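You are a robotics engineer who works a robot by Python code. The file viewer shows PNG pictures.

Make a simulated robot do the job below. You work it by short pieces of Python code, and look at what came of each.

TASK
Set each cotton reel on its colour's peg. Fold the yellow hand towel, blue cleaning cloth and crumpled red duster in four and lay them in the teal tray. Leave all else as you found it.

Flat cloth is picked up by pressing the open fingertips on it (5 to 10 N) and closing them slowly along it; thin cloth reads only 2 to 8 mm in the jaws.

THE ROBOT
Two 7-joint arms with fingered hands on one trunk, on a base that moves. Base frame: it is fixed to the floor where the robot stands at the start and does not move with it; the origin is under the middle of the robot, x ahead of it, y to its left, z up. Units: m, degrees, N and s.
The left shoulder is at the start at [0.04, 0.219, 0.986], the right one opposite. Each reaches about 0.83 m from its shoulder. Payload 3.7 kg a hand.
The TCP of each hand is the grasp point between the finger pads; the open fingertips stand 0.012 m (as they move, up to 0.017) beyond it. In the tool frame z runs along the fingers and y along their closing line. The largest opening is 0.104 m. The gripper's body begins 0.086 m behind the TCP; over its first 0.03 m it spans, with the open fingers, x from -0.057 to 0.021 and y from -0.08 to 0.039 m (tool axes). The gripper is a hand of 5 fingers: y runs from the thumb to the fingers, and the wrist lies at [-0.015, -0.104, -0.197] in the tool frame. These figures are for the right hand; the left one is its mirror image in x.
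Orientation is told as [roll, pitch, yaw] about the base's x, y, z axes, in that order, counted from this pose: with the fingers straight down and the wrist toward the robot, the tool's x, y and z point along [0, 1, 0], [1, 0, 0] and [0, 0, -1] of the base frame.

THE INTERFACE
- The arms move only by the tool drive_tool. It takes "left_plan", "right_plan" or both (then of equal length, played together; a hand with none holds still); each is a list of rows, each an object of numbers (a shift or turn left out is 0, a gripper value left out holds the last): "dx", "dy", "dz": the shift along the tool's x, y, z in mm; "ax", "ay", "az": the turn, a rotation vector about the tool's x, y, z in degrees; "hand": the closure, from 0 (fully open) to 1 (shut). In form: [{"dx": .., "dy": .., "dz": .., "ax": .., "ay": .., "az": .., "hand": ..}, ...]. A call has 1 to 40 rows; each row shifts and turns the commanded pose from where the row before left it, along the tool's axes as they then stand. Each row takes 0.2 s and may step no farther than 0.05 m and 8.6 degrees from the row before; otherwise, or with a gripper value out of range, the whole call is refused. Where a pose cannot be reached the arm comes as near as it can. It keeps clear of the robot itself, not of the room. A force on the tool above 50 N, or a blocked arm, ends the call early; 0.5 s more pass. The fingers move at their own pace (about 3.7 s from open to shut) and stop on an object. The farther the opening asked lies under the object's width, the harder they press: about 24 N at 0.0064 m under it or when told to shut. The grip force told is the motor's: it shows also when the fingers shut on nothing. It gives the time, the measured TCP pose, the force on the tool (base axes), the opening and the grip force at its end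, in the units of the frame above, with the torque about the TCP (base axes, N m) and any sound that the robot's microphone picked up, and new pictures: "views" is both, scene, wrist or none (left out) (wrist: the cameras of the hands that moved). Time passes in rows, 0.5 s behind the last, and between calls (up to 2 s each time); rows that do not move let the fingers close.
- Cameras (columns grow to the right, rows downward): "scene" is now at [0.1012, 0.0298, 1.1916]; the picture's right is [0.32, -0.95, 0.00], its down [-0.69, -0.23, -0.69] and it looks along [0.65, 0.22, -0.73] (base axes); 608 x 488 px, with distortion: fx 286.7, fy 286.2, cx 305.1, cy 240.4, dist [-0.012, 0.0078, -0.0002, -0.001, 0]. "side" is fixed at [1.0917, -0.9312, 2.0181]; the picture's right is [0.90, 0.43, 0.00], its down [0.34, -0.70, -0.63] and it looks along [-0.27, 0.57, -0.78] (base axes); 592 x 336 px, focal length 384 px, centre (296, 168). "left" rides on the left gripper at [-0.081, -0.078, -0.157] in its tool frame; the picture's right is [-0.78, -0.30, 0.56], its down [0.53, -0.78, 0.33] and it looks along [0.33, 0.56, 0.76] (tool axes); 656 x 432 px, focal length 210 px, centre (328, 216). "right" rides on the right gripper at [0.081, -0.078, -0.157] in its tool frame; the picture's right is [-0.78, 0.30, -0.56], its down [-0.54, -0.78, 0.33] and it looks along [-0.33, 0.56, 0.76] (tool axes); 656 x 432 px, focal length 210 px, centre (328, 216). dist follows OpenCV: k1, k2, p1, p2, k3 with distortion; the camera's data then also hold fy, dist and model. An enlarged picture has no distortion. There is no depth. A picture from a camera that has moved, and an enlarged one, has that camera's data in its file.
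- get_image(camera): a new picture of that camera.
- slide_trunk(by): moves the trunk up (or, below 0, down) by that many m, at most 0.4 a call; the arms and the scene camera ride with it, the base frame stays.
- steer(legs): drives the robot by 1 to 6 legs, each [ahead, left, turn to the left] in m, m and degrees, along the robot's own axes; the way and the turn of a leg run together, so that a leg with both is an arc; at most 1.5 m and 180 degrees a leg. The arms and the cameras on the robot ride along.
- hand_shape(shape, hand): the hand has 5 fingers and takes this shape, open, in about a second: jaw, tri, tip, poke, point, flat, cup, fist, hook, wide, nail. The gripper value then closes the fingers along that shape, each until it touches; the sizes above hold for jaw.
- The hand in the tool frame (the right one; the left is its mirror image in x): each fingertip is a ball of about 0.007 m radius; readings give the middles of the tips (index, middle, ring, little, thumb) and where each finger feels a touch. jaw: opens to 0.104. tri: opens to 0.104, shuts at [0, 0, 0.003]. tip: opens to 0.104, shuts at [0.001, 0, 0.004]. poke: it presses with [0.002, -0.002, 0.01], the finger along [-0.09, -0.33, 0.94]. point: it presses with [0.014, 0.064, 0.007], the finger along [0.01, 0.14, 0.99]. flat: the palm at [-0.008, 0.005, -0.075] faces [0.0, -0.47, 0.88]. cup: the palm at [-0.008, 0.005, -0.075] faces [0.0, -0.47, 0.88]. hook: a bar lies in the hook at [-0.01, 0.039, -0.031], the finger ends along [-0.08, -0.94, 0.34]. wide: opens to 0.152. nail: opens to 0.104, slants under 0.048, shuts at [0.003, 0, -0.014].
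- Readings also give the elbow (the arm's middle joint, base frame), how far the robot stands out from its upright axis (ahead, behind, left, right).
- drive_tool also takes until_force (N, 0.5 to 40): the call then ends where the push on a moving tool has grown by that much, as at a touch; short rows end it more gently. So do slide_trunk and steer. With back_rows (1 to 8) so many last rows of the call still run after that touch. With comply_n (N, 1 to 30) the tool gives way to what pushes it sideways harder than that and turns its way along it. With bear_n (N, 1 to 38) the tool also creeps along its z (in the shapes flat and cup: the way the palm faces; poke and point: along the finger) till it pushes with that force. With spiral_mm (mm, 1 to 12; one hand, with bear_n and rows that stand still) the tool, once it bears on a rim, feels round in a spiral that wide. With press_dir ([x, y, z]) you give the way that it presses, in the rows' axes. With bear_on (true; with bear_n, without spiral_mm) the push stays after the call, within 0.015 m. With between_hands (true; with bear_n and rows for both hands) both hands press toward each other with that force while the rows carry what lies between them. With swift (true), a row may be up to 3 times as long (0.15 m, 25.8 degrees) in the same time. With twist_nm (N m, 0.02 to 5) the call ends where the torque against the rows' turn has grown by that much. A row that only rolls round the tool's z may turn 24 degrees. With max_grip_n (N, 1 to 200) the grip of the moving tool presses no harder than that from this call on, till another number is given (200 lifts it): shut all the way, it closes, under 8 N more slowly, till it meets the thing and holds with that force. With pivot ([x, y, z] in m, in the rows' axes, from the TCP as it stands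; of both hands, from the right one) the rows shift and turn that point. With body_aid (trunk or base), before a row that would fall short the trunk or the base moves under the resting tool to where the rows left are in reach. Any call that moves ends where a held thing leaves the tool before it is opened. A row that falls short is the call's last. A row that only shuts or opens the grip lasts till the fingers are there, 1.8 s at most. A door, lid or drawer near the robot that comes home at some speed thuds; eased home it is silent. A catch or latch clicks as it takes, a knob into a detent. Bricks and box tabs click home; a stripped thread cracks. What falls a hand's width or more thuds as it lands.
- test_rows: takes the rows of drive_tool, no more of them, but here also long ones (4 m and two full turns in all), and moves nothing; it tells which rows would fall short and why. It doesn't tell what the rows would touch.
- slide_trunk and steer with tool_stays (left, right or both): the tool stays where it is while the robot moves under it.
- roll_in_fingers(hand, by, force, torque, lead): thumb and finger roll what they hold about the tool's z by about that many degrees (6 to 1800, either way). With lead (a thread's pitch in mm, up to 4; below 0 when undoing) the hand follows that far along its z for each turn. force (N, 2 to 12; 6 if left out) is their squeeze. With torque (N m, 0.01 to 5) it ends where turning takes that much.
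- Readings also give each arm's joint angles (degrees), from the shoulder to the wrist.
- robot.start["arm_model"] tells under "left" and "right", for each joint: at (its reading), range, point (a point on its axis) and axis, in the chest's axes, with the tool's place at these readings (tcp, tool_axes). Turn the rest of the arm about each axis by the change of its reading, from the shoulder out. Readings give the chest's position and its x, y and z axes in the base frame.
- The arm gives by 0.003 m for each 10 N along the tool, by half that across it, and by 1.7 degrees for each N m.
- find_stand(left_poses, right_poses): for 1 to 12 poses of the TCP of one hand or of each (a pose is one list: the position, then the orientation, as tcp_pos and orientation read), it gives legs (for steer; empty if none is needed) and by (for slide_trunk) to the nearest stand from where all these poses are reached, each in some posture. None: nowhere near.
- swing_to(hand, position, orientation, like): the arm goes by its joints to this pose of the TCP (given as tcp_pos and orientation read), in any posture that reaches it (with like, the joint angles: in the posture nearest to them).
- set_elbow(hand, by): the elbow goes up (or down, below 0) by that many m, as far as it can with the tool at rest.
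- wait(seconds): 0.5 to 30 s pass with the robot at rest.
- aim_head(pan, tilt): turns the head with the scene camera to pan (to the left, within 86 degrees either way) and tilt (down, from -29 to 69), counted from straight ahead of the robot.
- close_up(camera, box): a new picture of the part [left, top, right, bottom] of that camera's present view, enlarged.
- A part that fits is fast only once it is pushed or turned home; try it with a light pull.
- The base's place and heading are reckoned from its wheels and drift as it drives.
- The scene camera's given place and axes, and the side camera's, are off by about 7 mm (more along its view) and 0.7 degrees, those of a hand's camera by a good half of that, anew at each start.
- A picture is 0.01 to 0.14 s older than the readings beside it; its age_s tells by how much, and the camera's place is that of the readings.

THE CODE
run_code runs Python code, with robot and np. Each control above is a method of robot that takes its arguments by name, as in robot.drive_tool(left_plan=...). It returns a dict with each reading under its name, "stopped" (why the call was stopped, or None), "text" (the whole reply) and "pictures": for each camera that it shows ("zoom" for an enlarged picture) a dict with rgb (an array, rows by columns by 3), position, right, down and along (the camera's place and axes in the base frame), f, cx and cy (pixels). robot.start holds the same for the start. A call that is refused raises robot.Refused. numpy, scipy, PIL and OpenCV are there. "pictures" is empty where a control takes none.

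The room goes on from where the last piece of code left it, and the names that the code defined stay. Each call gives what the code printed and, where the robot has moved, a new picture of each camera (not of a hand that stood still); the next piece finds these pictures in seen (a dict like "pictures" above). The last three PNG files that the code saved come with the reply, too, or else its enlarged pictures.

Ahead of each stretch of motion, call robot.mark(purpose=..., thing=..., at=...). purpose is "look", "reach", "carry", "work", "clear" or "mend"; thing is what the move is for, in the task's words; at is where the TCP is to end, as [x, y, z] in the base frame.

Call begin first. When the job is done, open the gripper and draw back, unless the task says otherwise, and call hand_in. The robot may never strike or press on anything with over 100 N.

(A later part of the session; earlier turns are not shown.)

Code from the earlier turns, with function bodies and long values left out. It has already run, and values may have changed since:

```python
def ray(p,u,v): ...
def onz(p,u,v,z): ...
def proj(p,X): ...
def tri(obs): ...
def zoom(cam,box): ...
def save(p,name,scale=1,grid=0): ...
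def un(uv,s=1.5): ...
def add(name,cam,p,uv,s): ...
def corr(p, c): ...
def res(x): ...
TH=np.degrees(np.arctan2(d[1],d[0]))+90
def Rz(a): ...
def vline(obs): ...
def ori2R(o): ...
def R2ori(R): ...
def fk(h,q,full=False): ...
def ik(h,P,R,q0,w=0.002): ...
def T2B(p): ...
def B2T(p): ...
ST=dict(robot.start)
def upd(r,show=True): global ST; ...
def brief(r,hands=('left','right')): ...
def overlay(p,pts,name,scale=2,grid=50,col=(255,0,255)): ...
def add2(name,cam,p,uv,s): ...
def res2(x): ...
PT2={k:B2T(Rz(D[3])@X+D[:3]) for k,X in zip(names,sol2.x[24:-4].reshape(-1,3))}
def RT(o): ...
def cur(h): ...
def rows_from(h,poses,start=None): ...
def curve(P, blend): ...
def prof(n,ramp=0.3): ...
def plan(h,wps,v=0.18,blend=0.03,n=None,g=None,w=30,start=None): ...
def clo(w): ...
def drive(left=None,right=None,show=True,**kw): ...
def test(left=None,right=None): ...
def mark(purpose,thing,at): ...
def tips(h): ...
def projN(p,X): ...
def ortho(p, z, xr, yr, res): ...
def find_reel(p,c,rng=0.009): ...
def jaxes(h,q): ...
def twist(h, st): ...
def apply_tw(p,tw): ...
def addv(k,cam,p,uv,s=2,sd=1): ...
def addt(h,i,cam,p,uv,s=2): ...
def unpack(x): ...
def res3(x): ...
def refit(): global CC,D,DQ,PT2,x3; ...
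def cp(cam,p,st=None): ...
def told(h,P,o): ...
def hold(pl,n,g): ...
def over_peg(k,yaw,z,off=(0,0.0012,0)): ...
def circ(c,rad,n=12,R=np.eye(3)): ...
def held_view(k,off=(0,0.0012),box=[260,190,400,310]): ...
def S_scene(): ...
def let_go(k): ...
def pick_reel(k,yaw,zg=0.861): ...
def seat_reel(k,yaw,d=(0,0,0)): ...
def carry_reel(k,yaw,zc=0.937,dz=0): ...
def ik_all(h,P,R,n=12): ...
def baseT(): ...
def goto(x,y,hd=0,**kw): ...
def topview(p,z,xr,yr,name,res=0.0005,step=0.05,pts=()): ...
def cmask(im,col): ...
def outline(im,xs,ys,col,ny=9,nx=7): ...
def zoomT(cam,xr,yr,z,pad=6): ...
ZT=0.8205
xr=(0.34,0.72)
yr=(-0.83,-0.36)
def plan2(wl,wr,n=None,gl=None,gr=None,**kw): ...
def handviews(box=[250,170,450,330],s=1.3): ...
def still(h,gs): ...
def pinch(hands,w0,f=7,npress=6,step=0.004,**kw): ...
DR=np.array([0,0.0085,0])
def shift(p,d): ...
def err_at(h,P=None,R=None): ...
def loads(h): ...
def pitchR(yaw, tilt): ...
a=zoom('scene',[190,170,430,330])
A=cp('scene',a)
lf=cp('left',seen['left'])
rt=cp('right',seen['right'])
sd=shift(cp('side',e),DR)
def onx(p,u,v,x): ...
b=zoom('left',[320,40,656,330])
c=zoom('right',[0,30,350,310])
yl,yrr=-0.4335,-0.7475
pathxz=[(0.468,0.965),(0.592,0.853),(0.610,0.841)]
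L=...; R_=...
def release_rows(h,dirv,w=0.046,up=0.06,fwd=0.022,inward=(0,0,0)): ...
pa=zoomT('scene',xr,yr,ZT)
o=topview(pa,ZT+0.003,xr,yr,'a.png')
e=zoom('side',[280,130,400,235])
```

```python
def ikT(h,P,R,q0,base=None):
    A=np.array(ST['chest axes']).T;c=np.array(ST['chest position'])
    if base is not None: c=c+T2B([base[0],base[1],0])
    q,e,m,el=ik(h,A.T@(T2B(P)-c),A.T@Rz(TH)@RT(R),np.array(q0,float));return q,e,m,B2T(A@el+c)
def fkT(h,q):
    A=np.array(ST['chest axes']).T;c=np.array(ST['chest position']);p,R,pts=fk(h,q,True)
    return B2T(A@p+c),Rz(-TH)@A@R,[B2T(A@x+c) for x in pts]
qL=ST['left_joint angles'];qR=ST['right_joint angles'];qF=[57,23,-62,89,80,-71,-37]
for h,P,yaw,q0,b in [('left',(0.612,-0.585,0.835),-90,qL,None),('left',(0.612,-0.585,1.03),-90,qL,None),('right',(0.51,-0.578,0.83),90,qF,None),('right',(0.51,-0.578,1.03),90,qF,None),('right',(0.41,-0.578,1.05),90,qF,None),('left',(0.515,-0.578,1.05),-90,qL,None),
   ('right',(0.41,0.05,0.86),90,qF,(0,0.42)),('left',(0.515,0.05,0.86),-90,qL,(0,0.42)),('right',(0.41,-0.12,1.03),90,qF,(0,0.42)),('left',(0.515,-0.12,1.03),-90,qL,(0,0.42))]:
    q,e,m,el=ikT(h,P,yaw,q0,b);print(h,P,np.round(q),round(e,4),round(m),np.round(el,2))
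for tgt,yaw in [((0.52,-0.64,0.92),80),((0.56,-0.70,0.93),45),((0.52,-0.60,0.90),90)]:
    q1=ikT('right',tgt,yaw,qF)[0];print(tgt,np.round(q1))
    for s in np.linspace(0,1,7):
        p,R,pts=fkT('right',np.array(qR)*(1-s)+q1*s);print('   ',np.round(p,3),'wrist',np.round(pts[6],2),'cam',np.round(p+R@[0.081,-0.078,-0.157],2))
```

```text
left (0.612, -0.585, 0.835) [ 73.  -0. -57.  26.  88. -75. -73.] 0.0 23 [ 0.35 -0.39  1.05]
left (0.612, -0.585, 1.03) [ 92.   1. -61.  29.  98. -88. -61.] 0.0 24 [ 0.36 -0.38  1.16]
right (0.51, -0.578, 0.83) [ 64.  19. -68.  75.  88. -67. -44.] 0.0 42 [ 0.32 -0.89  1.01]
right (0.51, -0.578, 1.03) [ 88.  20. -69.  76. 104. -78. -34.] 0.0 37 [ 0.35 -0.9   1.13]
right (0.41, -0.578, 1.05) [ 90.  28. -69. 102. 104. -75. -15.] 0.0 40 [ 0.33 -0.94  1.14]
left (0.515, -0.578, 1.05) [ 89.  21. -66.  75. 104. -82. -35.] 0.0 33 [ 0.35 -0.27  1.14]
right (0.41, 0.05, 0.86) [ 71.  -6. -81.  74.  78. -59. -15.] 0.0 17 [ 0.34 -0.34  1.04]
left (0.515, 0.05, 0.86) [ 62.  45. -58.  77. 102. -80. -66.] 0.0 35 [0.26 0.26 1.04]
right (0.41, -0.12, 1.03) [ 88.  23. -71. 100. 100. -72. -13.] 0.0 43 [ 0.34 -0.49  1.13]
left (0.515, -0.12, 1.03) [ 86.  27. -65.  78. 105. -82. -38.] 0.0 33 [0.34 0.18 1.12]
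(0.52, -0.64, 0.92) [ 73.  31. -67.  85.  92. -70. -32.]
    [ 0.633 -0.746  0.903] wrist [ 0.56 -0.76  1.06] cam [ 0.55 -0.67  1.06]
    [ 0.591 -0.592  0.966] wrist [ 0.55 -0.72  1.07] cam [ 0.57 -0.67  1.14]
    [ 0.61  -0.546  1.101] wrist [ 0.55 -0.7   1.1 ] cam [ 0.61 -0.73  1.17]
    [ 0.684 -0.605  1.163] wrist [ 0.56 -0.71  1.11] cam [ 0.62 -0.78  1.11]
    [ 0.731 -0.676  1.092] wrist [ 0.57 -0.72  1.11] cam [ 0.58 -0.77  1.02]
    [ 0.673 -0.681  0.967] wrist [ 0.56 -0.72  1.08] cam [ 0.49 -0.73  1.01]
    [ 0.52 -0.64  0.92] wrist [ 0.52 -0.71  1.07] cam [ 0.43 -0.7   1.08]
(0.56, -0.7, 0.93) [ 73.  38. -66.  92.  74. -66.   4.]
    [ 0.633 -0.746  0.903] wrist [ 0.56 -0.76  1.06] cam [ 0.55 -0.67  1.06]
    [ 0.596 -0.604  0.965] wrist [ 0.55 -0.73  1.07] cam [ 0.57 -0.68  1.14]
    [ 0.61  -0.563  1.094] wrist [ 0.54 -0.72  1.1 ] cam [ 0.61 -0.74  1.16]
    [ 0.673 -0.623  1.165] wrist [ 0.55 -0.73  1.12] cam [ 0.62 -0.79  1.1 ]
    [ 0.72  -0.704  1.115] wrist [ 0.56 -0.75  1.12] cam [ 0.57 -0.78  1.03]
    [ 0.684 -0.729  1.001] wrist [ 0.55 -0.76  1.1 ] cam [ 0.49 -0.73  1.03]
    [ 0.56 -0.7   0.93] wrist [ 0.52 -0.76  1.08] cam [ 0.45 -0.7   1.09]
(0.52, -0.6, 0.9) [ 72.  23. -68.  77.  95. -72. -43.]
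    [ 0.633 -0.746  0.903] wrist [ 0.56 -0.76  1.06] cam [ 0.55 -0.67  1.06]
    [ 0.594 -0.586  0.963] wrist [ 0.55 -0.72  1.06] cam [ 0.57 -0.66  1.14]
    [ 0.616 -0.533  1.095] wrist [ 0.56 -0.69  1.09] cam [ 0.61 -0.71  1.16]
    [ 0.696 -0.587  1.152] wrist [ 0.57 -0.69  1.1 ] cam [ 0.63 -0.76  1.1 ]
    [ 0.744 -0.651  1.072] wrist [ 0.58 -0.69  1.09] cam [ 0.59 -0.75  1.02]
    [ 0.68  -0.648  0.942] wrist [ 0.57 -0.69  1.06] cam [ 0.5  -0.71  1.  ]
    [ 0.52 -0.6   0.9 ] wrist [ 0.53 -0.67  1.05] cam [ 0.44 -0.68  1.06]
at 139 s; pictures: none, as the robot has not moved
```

```python
tgt=np.array([0.52,-0.68,0.92]);yaw=65
q1=ikT('right',tgt,yaw,qF)[0];print(q1)
mark('reach','yellow hand towel',[0.515,-0.578,0.832])
try:
    r=upd(robot.swing_to(hand='right',position=[float(x) for x in T2B(tgt)],orientation=[0,0,float(yaw+TH)],like=[float(x) for x in q1]))
except robot.Refused as ex: print('refused',ex)
```

```text
[ 70.8122  38.5705 -65.6276  93.6808  84.9451 -66.8423 -15.7046]
t 144.1 stopped None base [0.4017, -0.4267, 43.0] chest [0.4041, -0.4227, 1.1355]
  left T [ 0.6331 -0.435   0.9058] ori [-0.4 -0.1  0.2] F [-0.3, 0.0, 0.2] w 0.0455 g 0.1 q [67.1, 27.9, -58.6, 81.4, 40.6, -78.3, 44.0]
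  right T [ 0.5203 -0.6802  0.9204] ori [ 0.1  0.1 64.9] F [-0.1, 0.1, 0.2] w 0.0465 g 0.1 q [72.1, 39.0, -67.1, 93.5, 86.1, -66.1, -15.8]
at 144 s; pictures: scene, right, side
```

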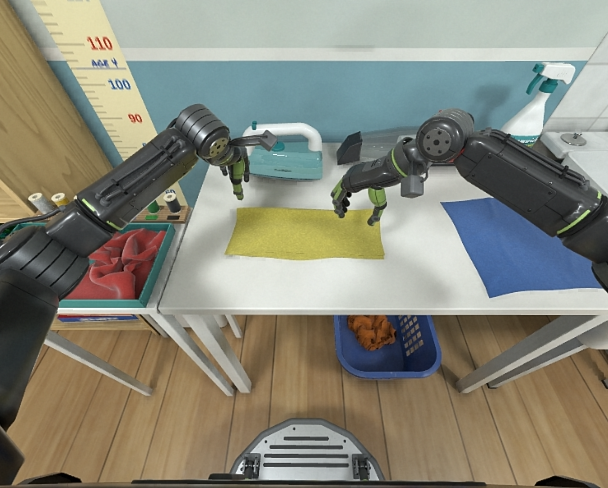

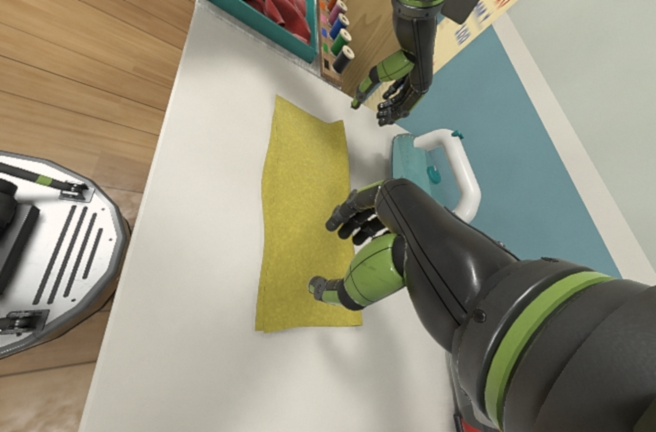

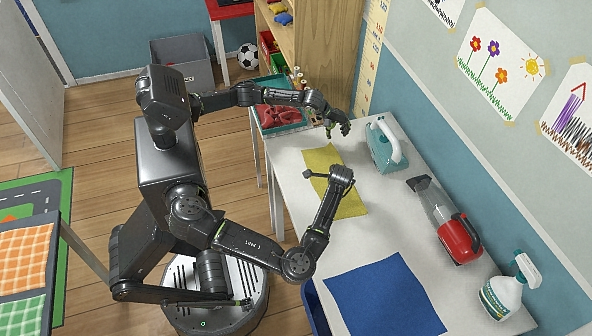

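```python
rt=cp('right',seen['right']);o=topview(rt,ZT+0.003,xr,yr,'a.png');outline(*o,'yellow')
print(err_at('right'))
W1=0.05
GL=told('left',[0.612,-0.584,0.841],-90);GR=told('right',[0.515,-0.579,0.841],90);print(GL,GR)
L,R_=plan2([(GL+[0,0.015,0.045],-88),(GL,-90)],[(GR+[0,-0.015,0.045],89),(GR,90)],gl=clo(W1),gr=clo(W1),v=0.15,w=38,blend=0.04)
print(len(L));test(L,R_)
```

```text
yellow area 0.0496 x 0.479..0.643 y -0.761..-0.376
 at y: near,far,mid ['-0.396: 0.493 0.640 0.566', '-0.439: 0.490 0.642 0.566', '-0.482: 0.487 0.642 0.565', '-0.525: 0.482 0.640 0.561', '-0.568: 0.479 0.623 0.551', '-0.611: 0.483 0.615 0.549', '-0.655: 0.487 0.635 0.561', '-0.698: 0.484 0.602 0.543', '-0.741: 0.482 0.635 0.559']
 at x: left,right,mid ['0.623: -0.384 -0.761 -0.572', '0.603: -0.399 -0.759 -0.579', '0.582: -0.402 -0.757 -0.580', '0.561: -0.401 -0.755 -0.578', '0.541: -0.399 -0.753 -0.576', '0.520: -0.395 -0.753 -0.574', '0.499: -0.393 -0.754 -0.573']
(array([-0.0005, -0.0017, -0.0014]), array([-0.369 , -0.0726,  0.1924]))
[ 0.611  -0.588   0.8461] [ 0.5151 -0.5771  0.8423]
18
every row is in reach
left fingertips at the last pose, as now bent (base frame): [[0.863, -0.034, 0.842], [0.876, -0.022, 0.842], [0.887, -0.011, 0.846], [0.901, -0.003, 0.858], [0.826, 0.015, 0.843]]
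right fingertips at the last pose, as now bent (base frame): [[0.745, -0.048, 0.838], [0.758, -0.036, 0.838], [0.769, -0.024, 0.842], [0.779, -0.012, 0.854], [0.792, -0.089, 0.839]]
at 144 s; pictures: scene, side, a.png
```

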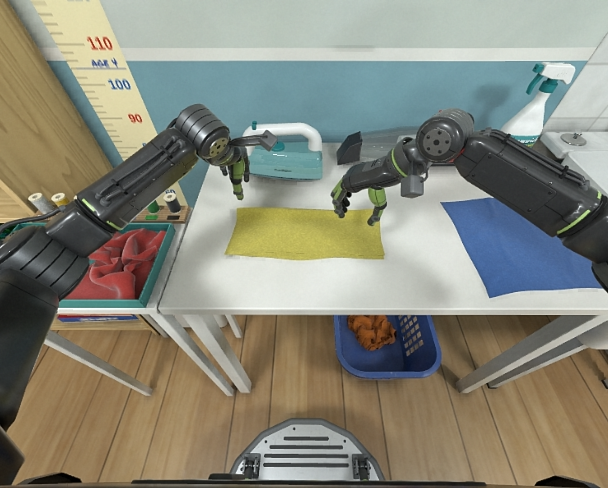

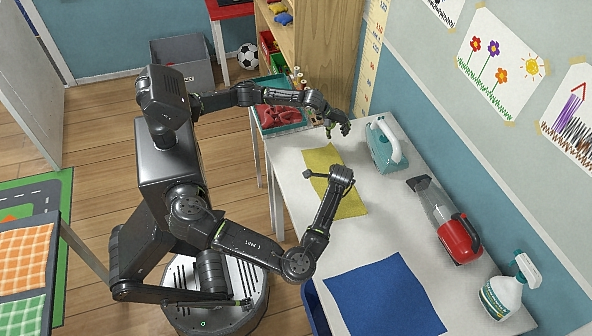

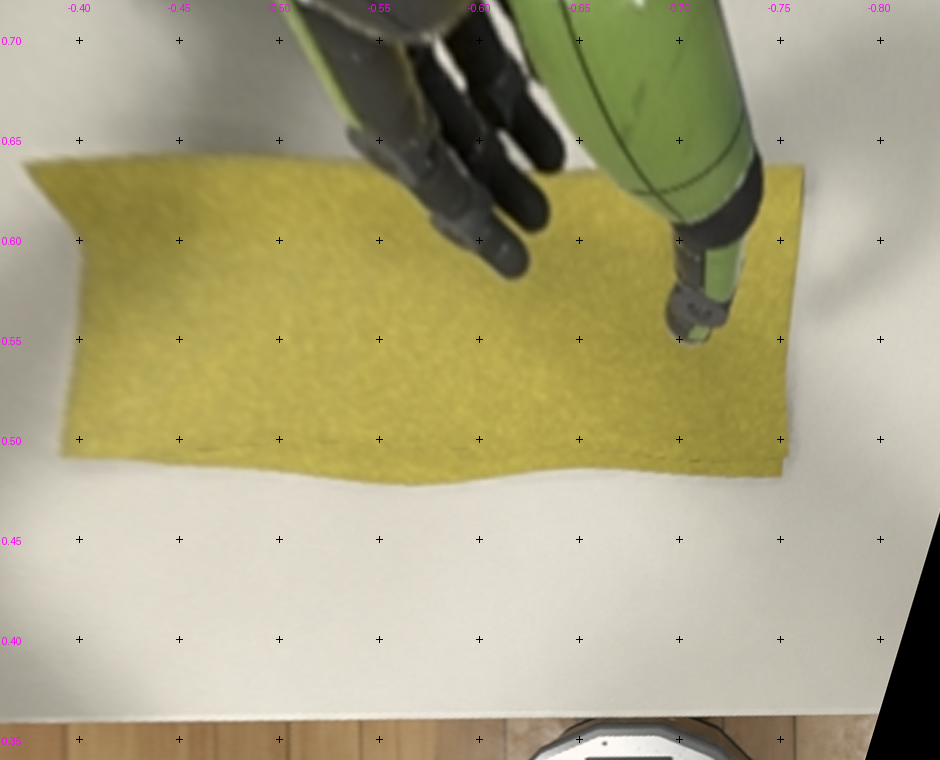

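```python
GL=told('left',[0.612,-0.584,0.841],-90);GR=told('right',[0.516,-0.5755,0.841],90)
L,R_=plan2([(GL+[0,0.015,0.045],-88),(GL,-90)],[(GR+[0,-0.015,0.045],89),(GR,90)],gl=clo(W1),gr=clo(W1),v=0.15,w=38,blend=0.04)
r=drive(L,R_)
def true_tips(h): return [t+err_at(h)[0] for t in tips(h)]
xr2=(0.44,0.68)
rt=cp('right',seen['right']) 
ims=[]
for h in ('left','right'):
    p=cp(h,robot.get_image(camera=h)['pictures'][h]);o=topview(p,ZT+0.003,xr2,yr,h+'.png',pts=true_tips(h));outline(*o,'yellow')
pa=zoomT('scene',xr,yr,ZT);overlay(pa,[T2B(t) for t in true_tips('left')+true_tips('right')],'c.png',1.7)
```

```text
t 148.2 stopped None base [0.4017, -0.4267, 43.0] chest [0.4043, -0.4221, 1.1361]
  left T [ 0.6114 -0.5885  0.8445] ori [ -0.1  -0.1 -90.5] F [0.1, -0.1, 0.1] w 0.0488 g 0.0 q [73.5, -0.9, -54.7, 26.7, 86.3, -76.7, -72.3]
  right T [ 0.5155 -0.5731  0.8424] ori [-0.1  0.1 89.8] F [0.0, 0.3, 0.4] w 0.0495 g 0.1 q [67.1, 19.0, -69.8, 74.0, 90.3, -67.1, -43.9]
yellow area 0.0149 x 0.483..0.642 y -0.605..-0.443
 at y: near,far,mid ['-0.463: 0.492 0.641 0.566', '-0.478: 0.491 0.641 0.566', '-0.493: 0.490 0.641 0.566', '-0.509: 0.489 0.641 0.565', '-0.524: 0.487 0.641 0.564', '-0.539: 0.485 0.641 0.563', '-0.554: 0.483 0.614 0.548', '-0.569: 0.603 0.642 0.622', '-0.584: 0.611 0.638 0.624']
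 at x: left,right,mid ['0.622: -0.460 -0.604 -0.532', '0.603: -0.457 -0.572 -0.515', '0.583: -0.454 -0.556 -0.505', '0.563: -0.451 -0.533 -0.492', '0.543: -0.449 -0.536 -0.492', '0.523: -0.446 -0.524 -0.485', '0.504: -0.443 -0.540 -0.491']
yellow area 0.0252 x 0.478..0.636 y -0.712..-0.395
 at y: near,far,mid ['-0.415: 0.492 0.569 0.530', '-0.450: 0.488 0.544 0.516', '-0.484: 0.487 0.523 0.505', '-0.519: 0.483 0.551 0.517', '-0.554: 0.479 0.556 0.517', '-0.588: 0.480 0.544 0.512', '-0.623: 0.484 0.632 0.558', '-0.657: 0.487 0.635 0.561', '-0.692: 0.484 0.627 0.556']
 at x: left,right,mid ['0.616: -0.616 -0.693 -0.654', '0.597: -0.599 -0.696 -0.647', '0.577: -0.607 -0.699 -0.653', '0.558: -0.404 -0.702 -0.553', '0.538: -0.401 -0.704 -0.553', '0.518: -0.398 -0.707 -0.552', '0.499: -0.396 -0.710 -0.553']
at 148 s; pictures: scene, right, left, side, left.png, right.png, c.png
```

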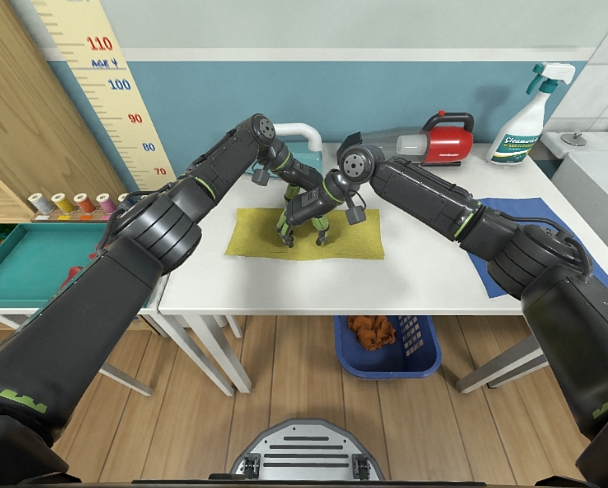

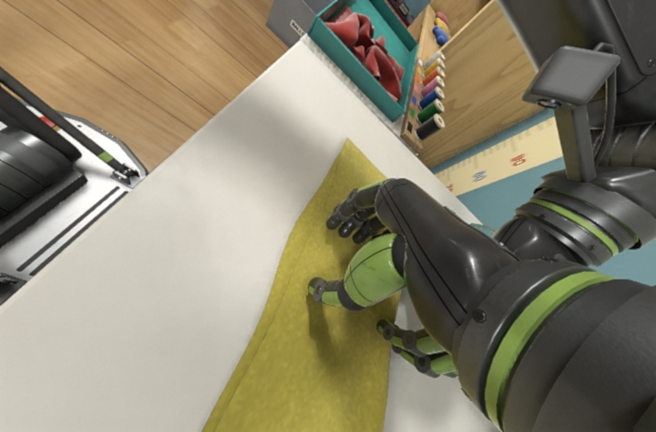

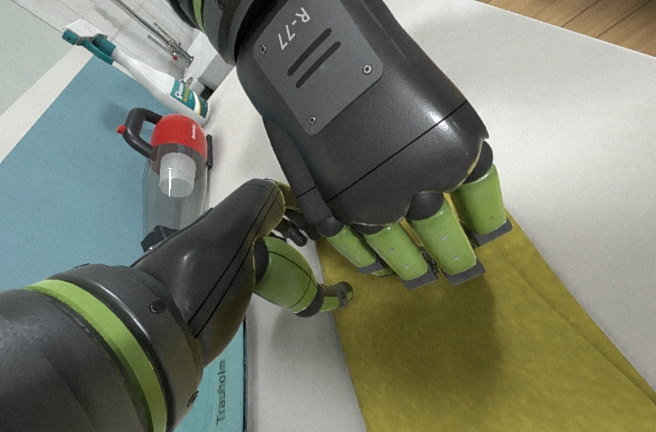

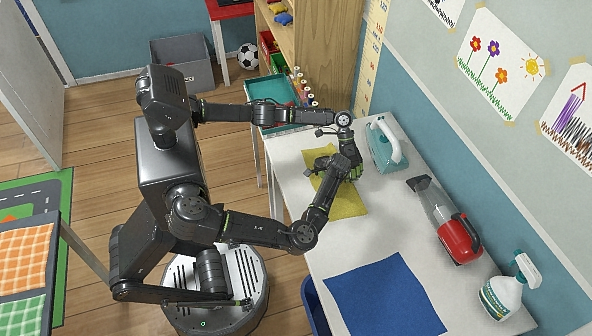

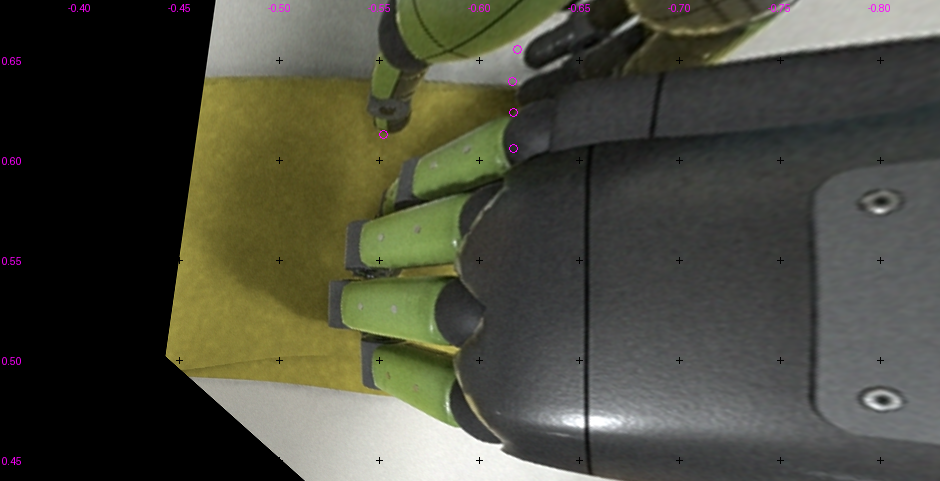

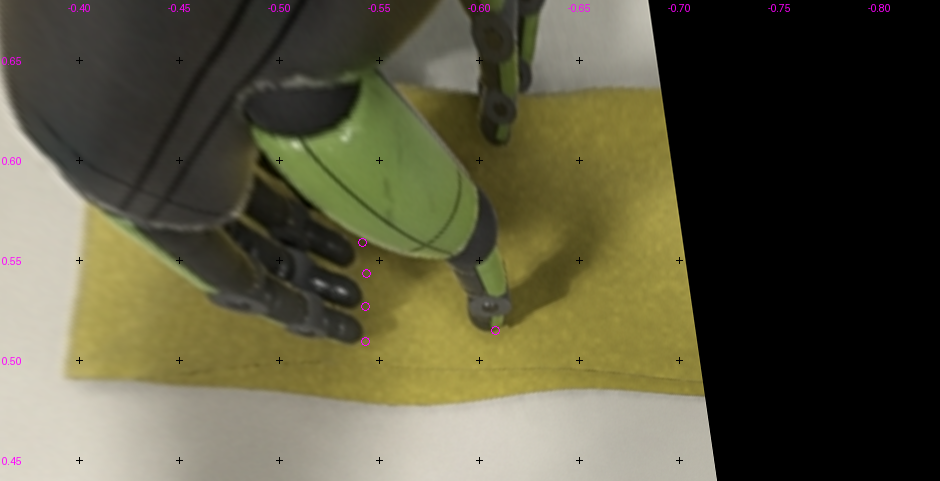

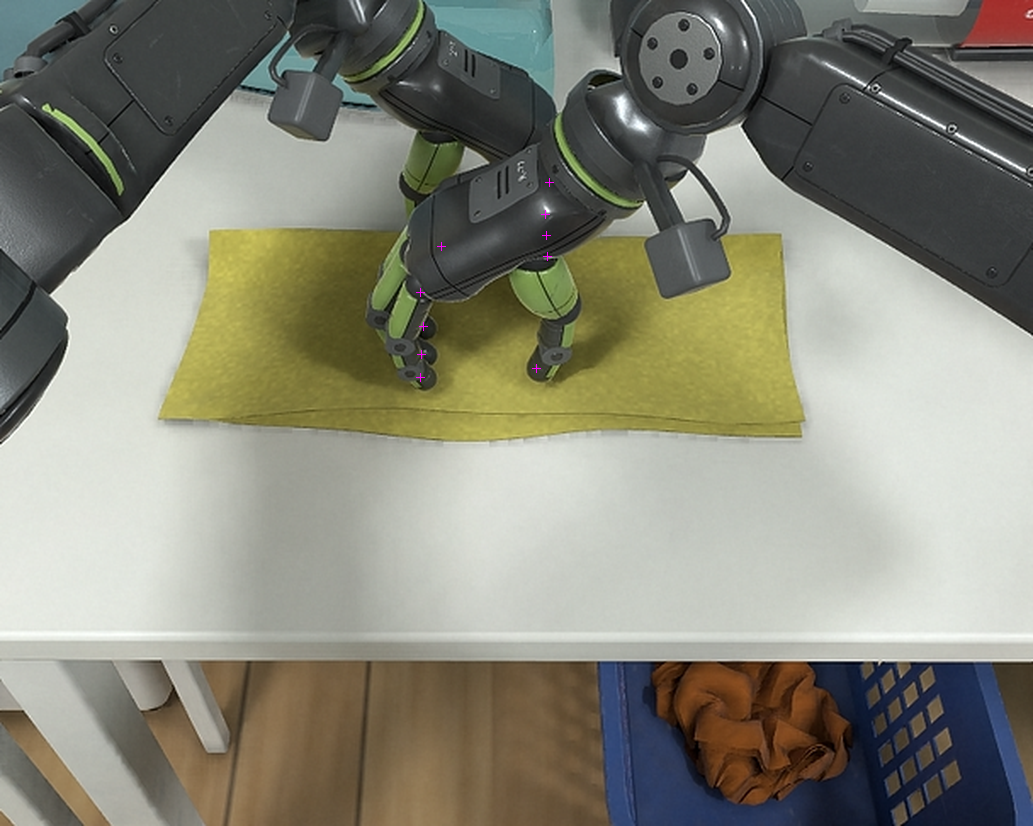

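```python
def press(hands,w,f=8,n=6):
    r=drive(**{h:still(h,[clo(w)]*n) for h in hands},bear_n=f,bear_on=True)
    for h in hands: loads(h)
    return r
def shut(hands,f=8):
    r=drive(**{h:still(h,[1.0]*3) for h in hands},bear_n=f)
    for h in hands: loads(h)
    return r
r=press(['left','right'],W1)
if min(r['left_ft_force'][2],r['right_ft_force'][2])>5:
    r=shut(['left','right'])
pa=zoomT('scene',xr2,yr,ZT);save(pa,'a.png',1.7);o=topview(pa,ZT+0.003,xr2,yr,None);outline(*o,'yellow')
b=zoom('right',[240,170,420,370]);save(b,'b.png',1.5)
e=zoom('side',[290,135,385,225]);save(e,'c.png',1.6)
```

```text
t 149.6 stopped None base [0.4017, -0.4267, 43.0] chest [0.403, -0.424, 1.1363]
  left T [ 0.611  -0.5884  0.8363] ori [  0.2  -0.4 -90.5] F [-0.6, 0.3, 7.0] w 0.0498 g 0.3 q [73.2, -1.7, -54.3, 24.3, 86.3, -76.0, -74.5]
  right T [ 0.516  -0.5724  0.8338] ori [-0.3 -0.4 89.8] F [1.0, -0.9, 9.1] w 0.0492 g 0.1 q [66.0, 18.6, -69.7, 72.8, 90.2, -66.2, -45.4]
left F(T) [-0.0396  0.395   3.3   ] F now [-0.2302  0.6301  7.    ] M tool [-0.2216 -0.0559  0.0488] tips [[-0.0064, 0.0322, 0.0043], [0.0111, 0.0305, 0.0039], [0.0267, 0.0313, 0.0], [0.0431, 0.0337, -0.0117], [0.0001, -0.0329, 0.0026]]
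right F(T) [ 0.17   -0.2569  3.74  ] F now [ 0.109  -1.3409  9.1   ] M tool [-0.1954  0.0913 -0.0383] tips [[0.0057, 0.0306, 0.0039], [-0.0111, 0.0322, 0.005], [-0.0278, 0.0318, 0.0], [-0.0433, 0.0337, -0.0121], [0.0006, -0.0329, 0.0028]]
t 152.6 stopped None base [0.4017, -0.4267, 43.0] chest [0.4029, -0.4239, 1.1363]
  left T [ 0.6104 -0.5886  0.8374] ori [  0.1  -0.2 -90.5] F [-0.6, -0.7, 9.1] w 0.0 g 23.9 q [73.1, -1.6, -54.3, 24.7, 86.1, -76.1, -74.0]
  right T [ 0.5163 -0.5721  0.8343] ori [-0.4 -0.1 89.9] F [0.4, 0.8, 7.1] w 0.0 g 24.5 q [66.2, 18.5, -69.7, 72.7, 89.9, -66.4, -45.2]
left F(T) [-0.5558 -0.3554  8.17  ] F now [-0.9168 -0.0969  9.1   ] M tool [-0.067  -0.0897  0.0396] tips [[-0.007, 0.0073, 0.0053], [0.0112, 0.0039, 0.004], [0.0267, 0.0005, 0.0011], [0.0418, 0.0022, -0.0118], [-0.0017, -0.0074, 0.0035]]
right F(T) [0.7238 0.1692 7.49  ] F now [0.8401 0.3069 7.1   ] M tool [ 0.0418 -0.0153 -0.0303] tips [[0.0061, 0.0043, 0.0044], [-0.0117, 0.0032, 0.0041], [-0.0277, 0.0005, 0.0007], [-0.0429, 0.0023, -0.0119], [-0.0012, -0.0086, 0.0034]]
yellow area 0.0177 x 0.483..0.643 y -0.583..-0.421
 at y: near,far,mid ['-0.441: 0.492 0.642 0.567', '-0.456: 0.490 0.641 0.566', '-0.472: 0.489 0.641 0.565', '-0.487: 0.488 0.642 0.565', '-0.502: 0.487 0.642 0.564', '-0.517: 0.486 0.641 0.563', '-0.532: 0.485 0.553 0.519', '-0.548: 0.483 0.540 0.512', '-0.563: 0.483 0.514 0.498']
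 at x: left,right,mid ['0.623: -0.430 -0.526 -0.478', '0.603: -0.432 -0.524 -0.478', '0.583: -0.432 -0.527 -0.479', '0.563: -0.431 -0.532 -0.481', '0.543: -0.429 -0.545 -0.487', '0.523: -0.425 -0.559 -0.492', '0.503: -0.422 -0.582 -0.502']
at 153 s; pictures: scene, right, left, side, a.png, b.png, c.png
```

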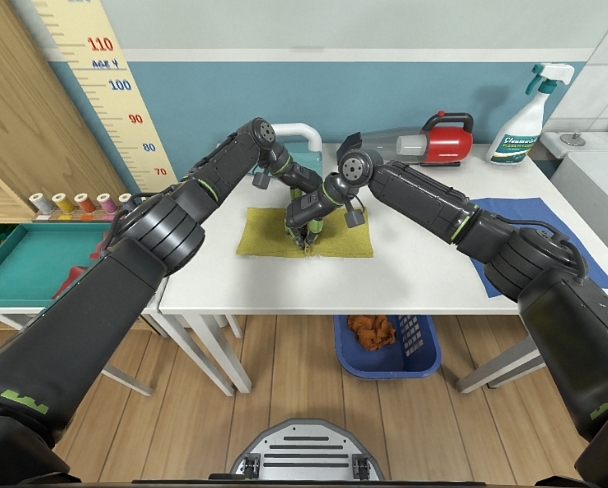

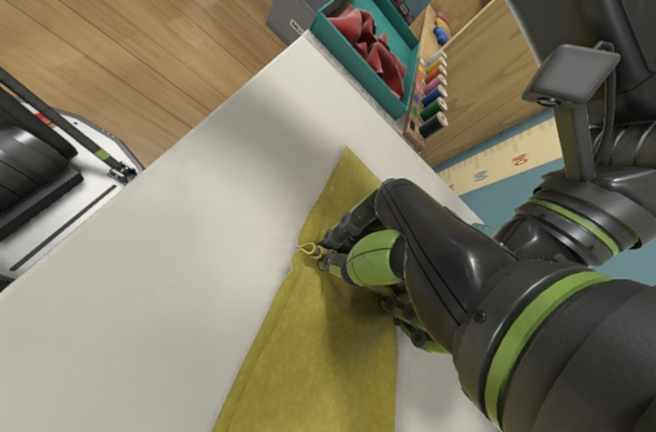

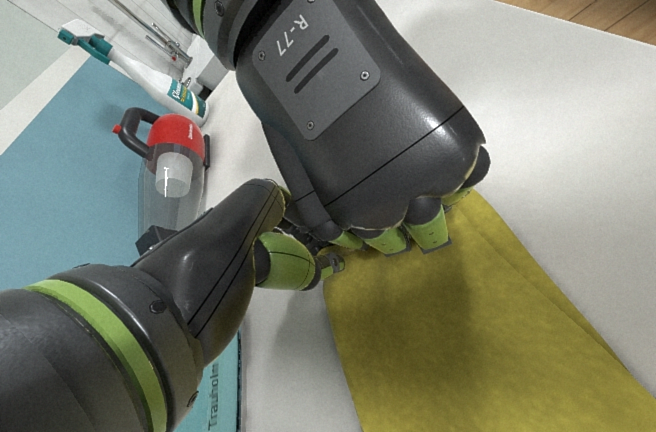

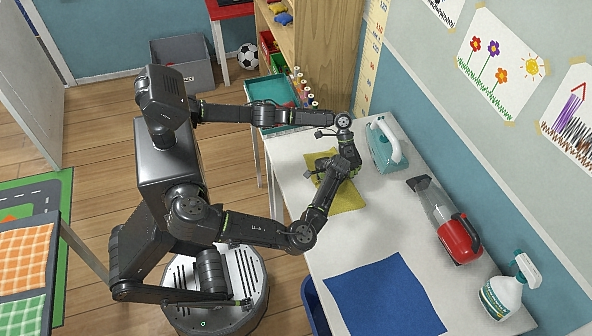

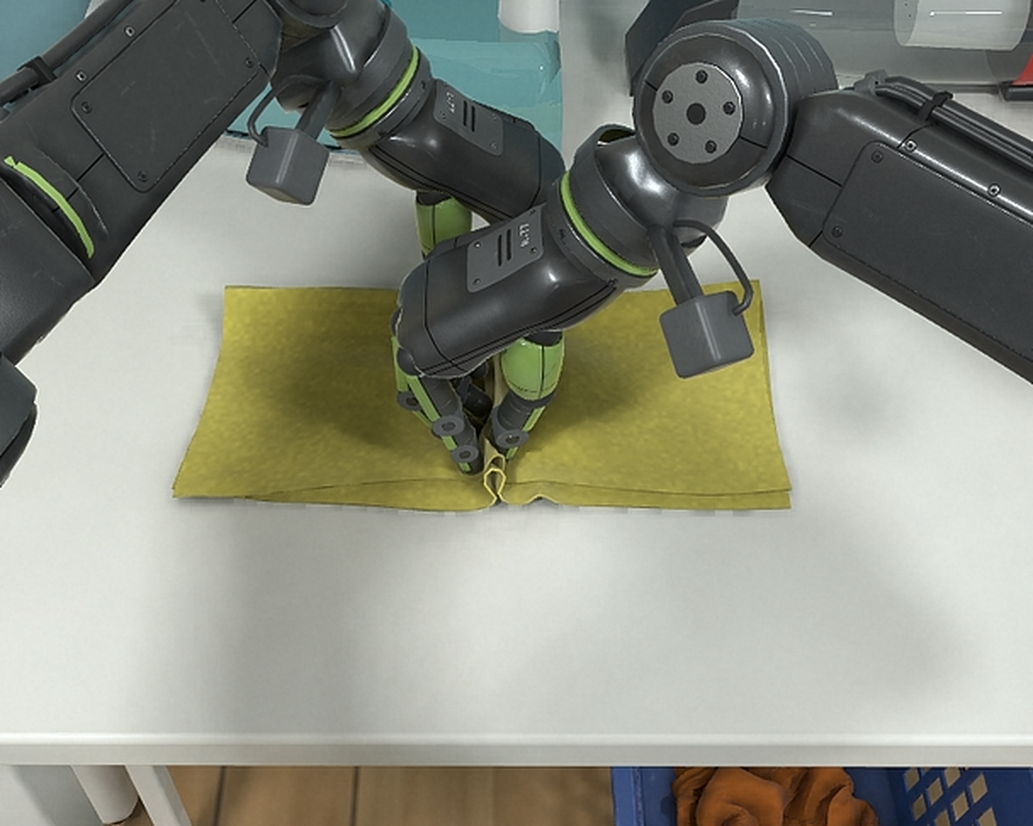

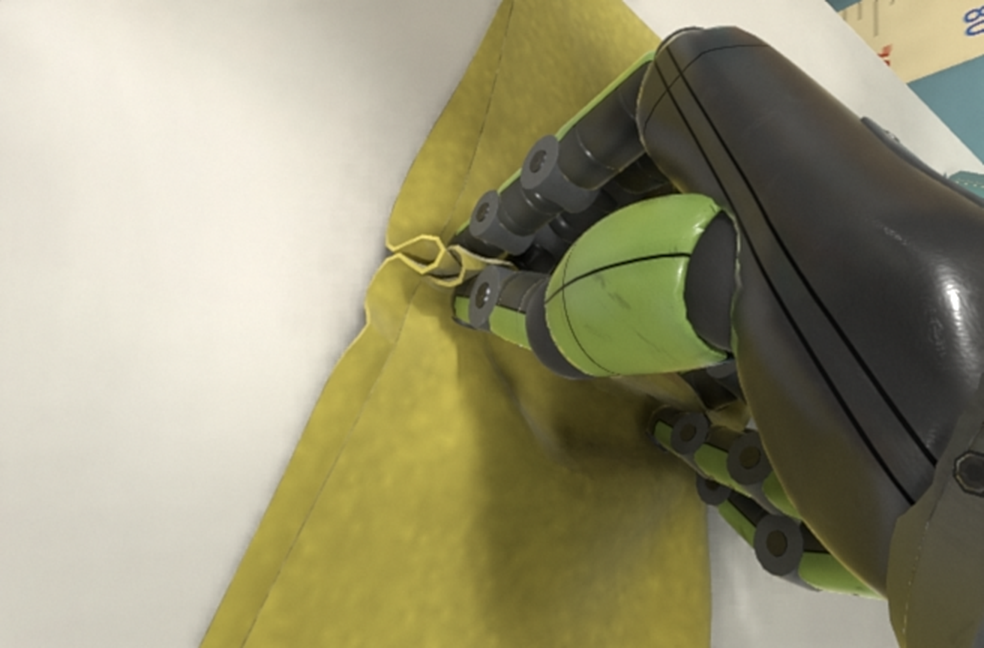

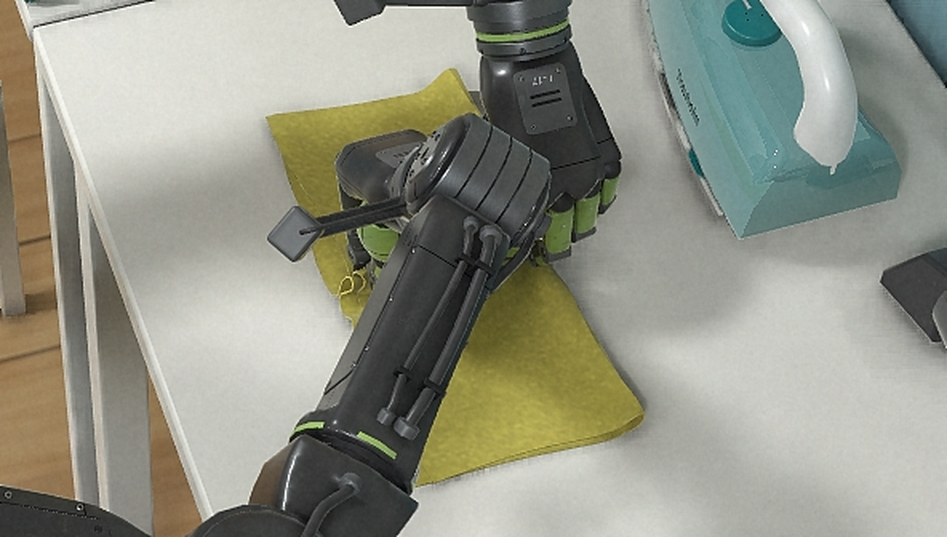

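```python
pL,_=cur('left');pR,_=cur('right')
mark('work','yellow hand towel',[pR[0]-0.094,pR[1],1.06])
def both(offs,**kw):
    pL,RL=cur('left');pR,RR=cur('right');oL=kw.pop('oL',RL);oR=kw.pop('oR',RR);eL=np.array(kw.pop('eL',(0,0,0)));eR=np.array(kw.pop('eR',(0,0,0)))
    return plan2([(pL+o+eL,oL) for o in offs],[(pR+o+eR,oR) for o in offs],**kw)
L,R_=both([np.array([0,0,0.13]),np.array([-0.094,0,0.225])],oL=-90,oR=90,v=0.1,gl=1.0,gr=1.0,blend=0.07)
test(L,R_)
r=drive(L,R_)
a=zoom('scene',[220,160,400,320]);save(a,'a.png',1.5)
e=zoom('side',[260,110,385,225]);save(e,'c.png',1.6)
```

```text
every row is in reach
left fingertips at the last pose, as now bent (base frame): [[0.779, -0.084, 1.053], [0.79, -0.069, 1.054], [0.799, -0.055, 1.057], [0.812, -0.046, 1.07], [0.773, -0.069, 1.054]]
right fingertips at the last pose, as now bent (base frame): [[0.694, -0.128, 1.051], [0.708, -0.116, 1.051], [0.721, -0.107, 1.055], [0.731, -0.095, 1.067], [0.708, -0.132, 1.051]]
t 156.5 stopped None base [0.4017, -0.4267, 43.0] chest [0.4041, -0.4226, 1.1357]
  left T [ 0.5159 -0.5888  1.0579] ori [  0.1   0.6 -90.1] F [-0.3, -0.1, -0.1] w 0.0 g 24.5 q [81.8, 13.1, -49.4, 72.3, 90.1, -93.5, -33.2]
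  right T [ 0.4236 -0.5734  1.0555] ori [ 0.4  0.1 90.1] F [0.6, 0.5, 0.0] w 0.0 g 23.9 q [84.8, 24.1, -60.5, 97.5, 99.8, -82.4, -16.2]
at 157 s; pictures: scene, right, left, side, a.png, c.png
```

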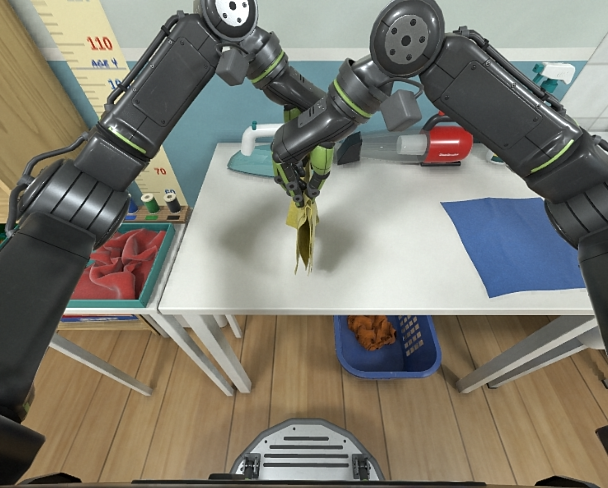

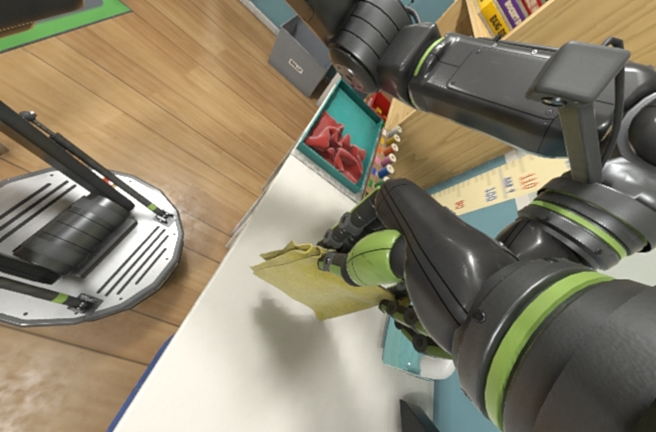

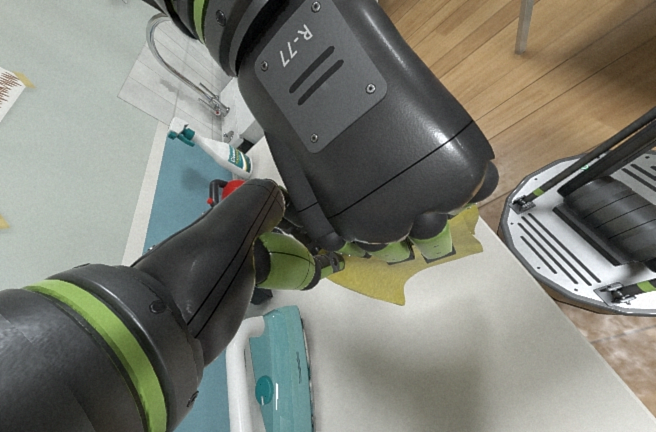

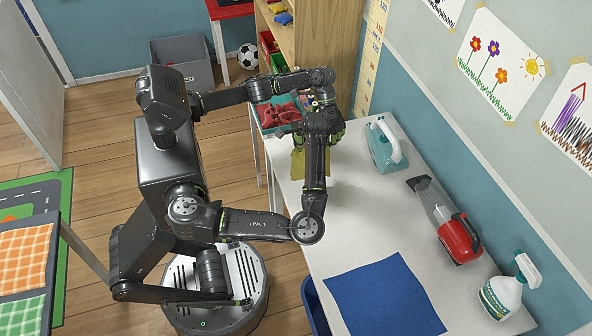

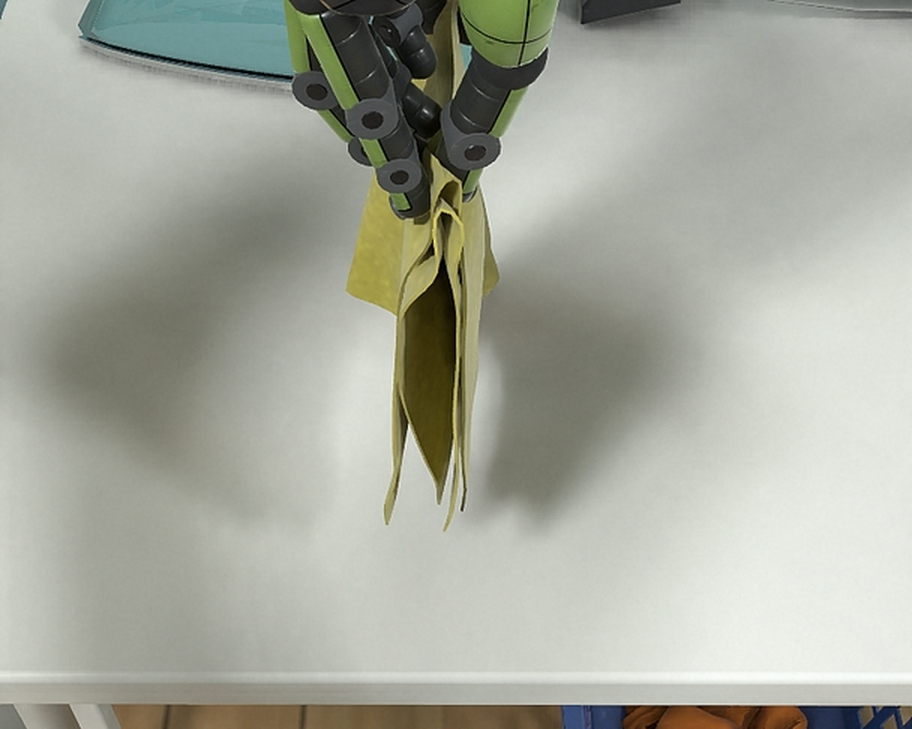

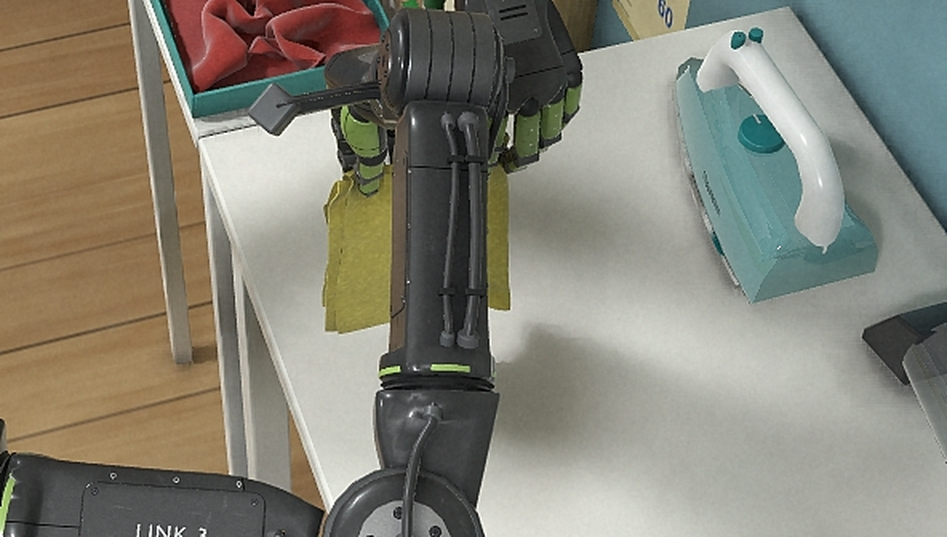

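```python
mark('carry','yellow hand towel',[0.422,-0.085,0.85])
r=goto(0.0,-0.08)
xt=(0.33,0.66);yt=(-0.32,0.13)
pa=zoomT('scene',xt,yt,0.848);topview(pa,0.848,xt,yt,'a.png',pts=[PT2[k] for k in ('trayNR','trayFR','trayFL','trayNL')])
p=cp('right',robot.get_image(camera='right')['pictures']['right']);topview(p,0.848,xt,yt,'b.png',pts=[PT2[k] for k in ('trayNR','trayFR','trayFL','trayNL')]);
```

```text
t 160.4 stopped None base [0.0559, -0.0629, 43.5] chest [0.0622, -0.0658, 1.1357]
  left T [ 0.5125 -0.0941  1.0579] ori [  0.    0.6 -89.6] F [-0.7, -0.8, 0.1] w 0.0 g 24.5 q [81.8, 13.1, -49.5, 72.5, 89.9, -93.3, -32.7]
  right T [ 0.4193 -0.0786  1.0555] ori [ 0.5  0.  90.1] F [1.1, 0.8, 0.3] w 0.0 g 24.2 q [84.8, 24.2, -60.5, 97.6, 99.7, -82.4, -16.1]
(np.float64(-0.0025532524710113703), np.float64(-0.08411124123337661), np.float64(0.13339760451869154))
at 161 s; pictures: scene, right, left, side, a.png, b.png
```

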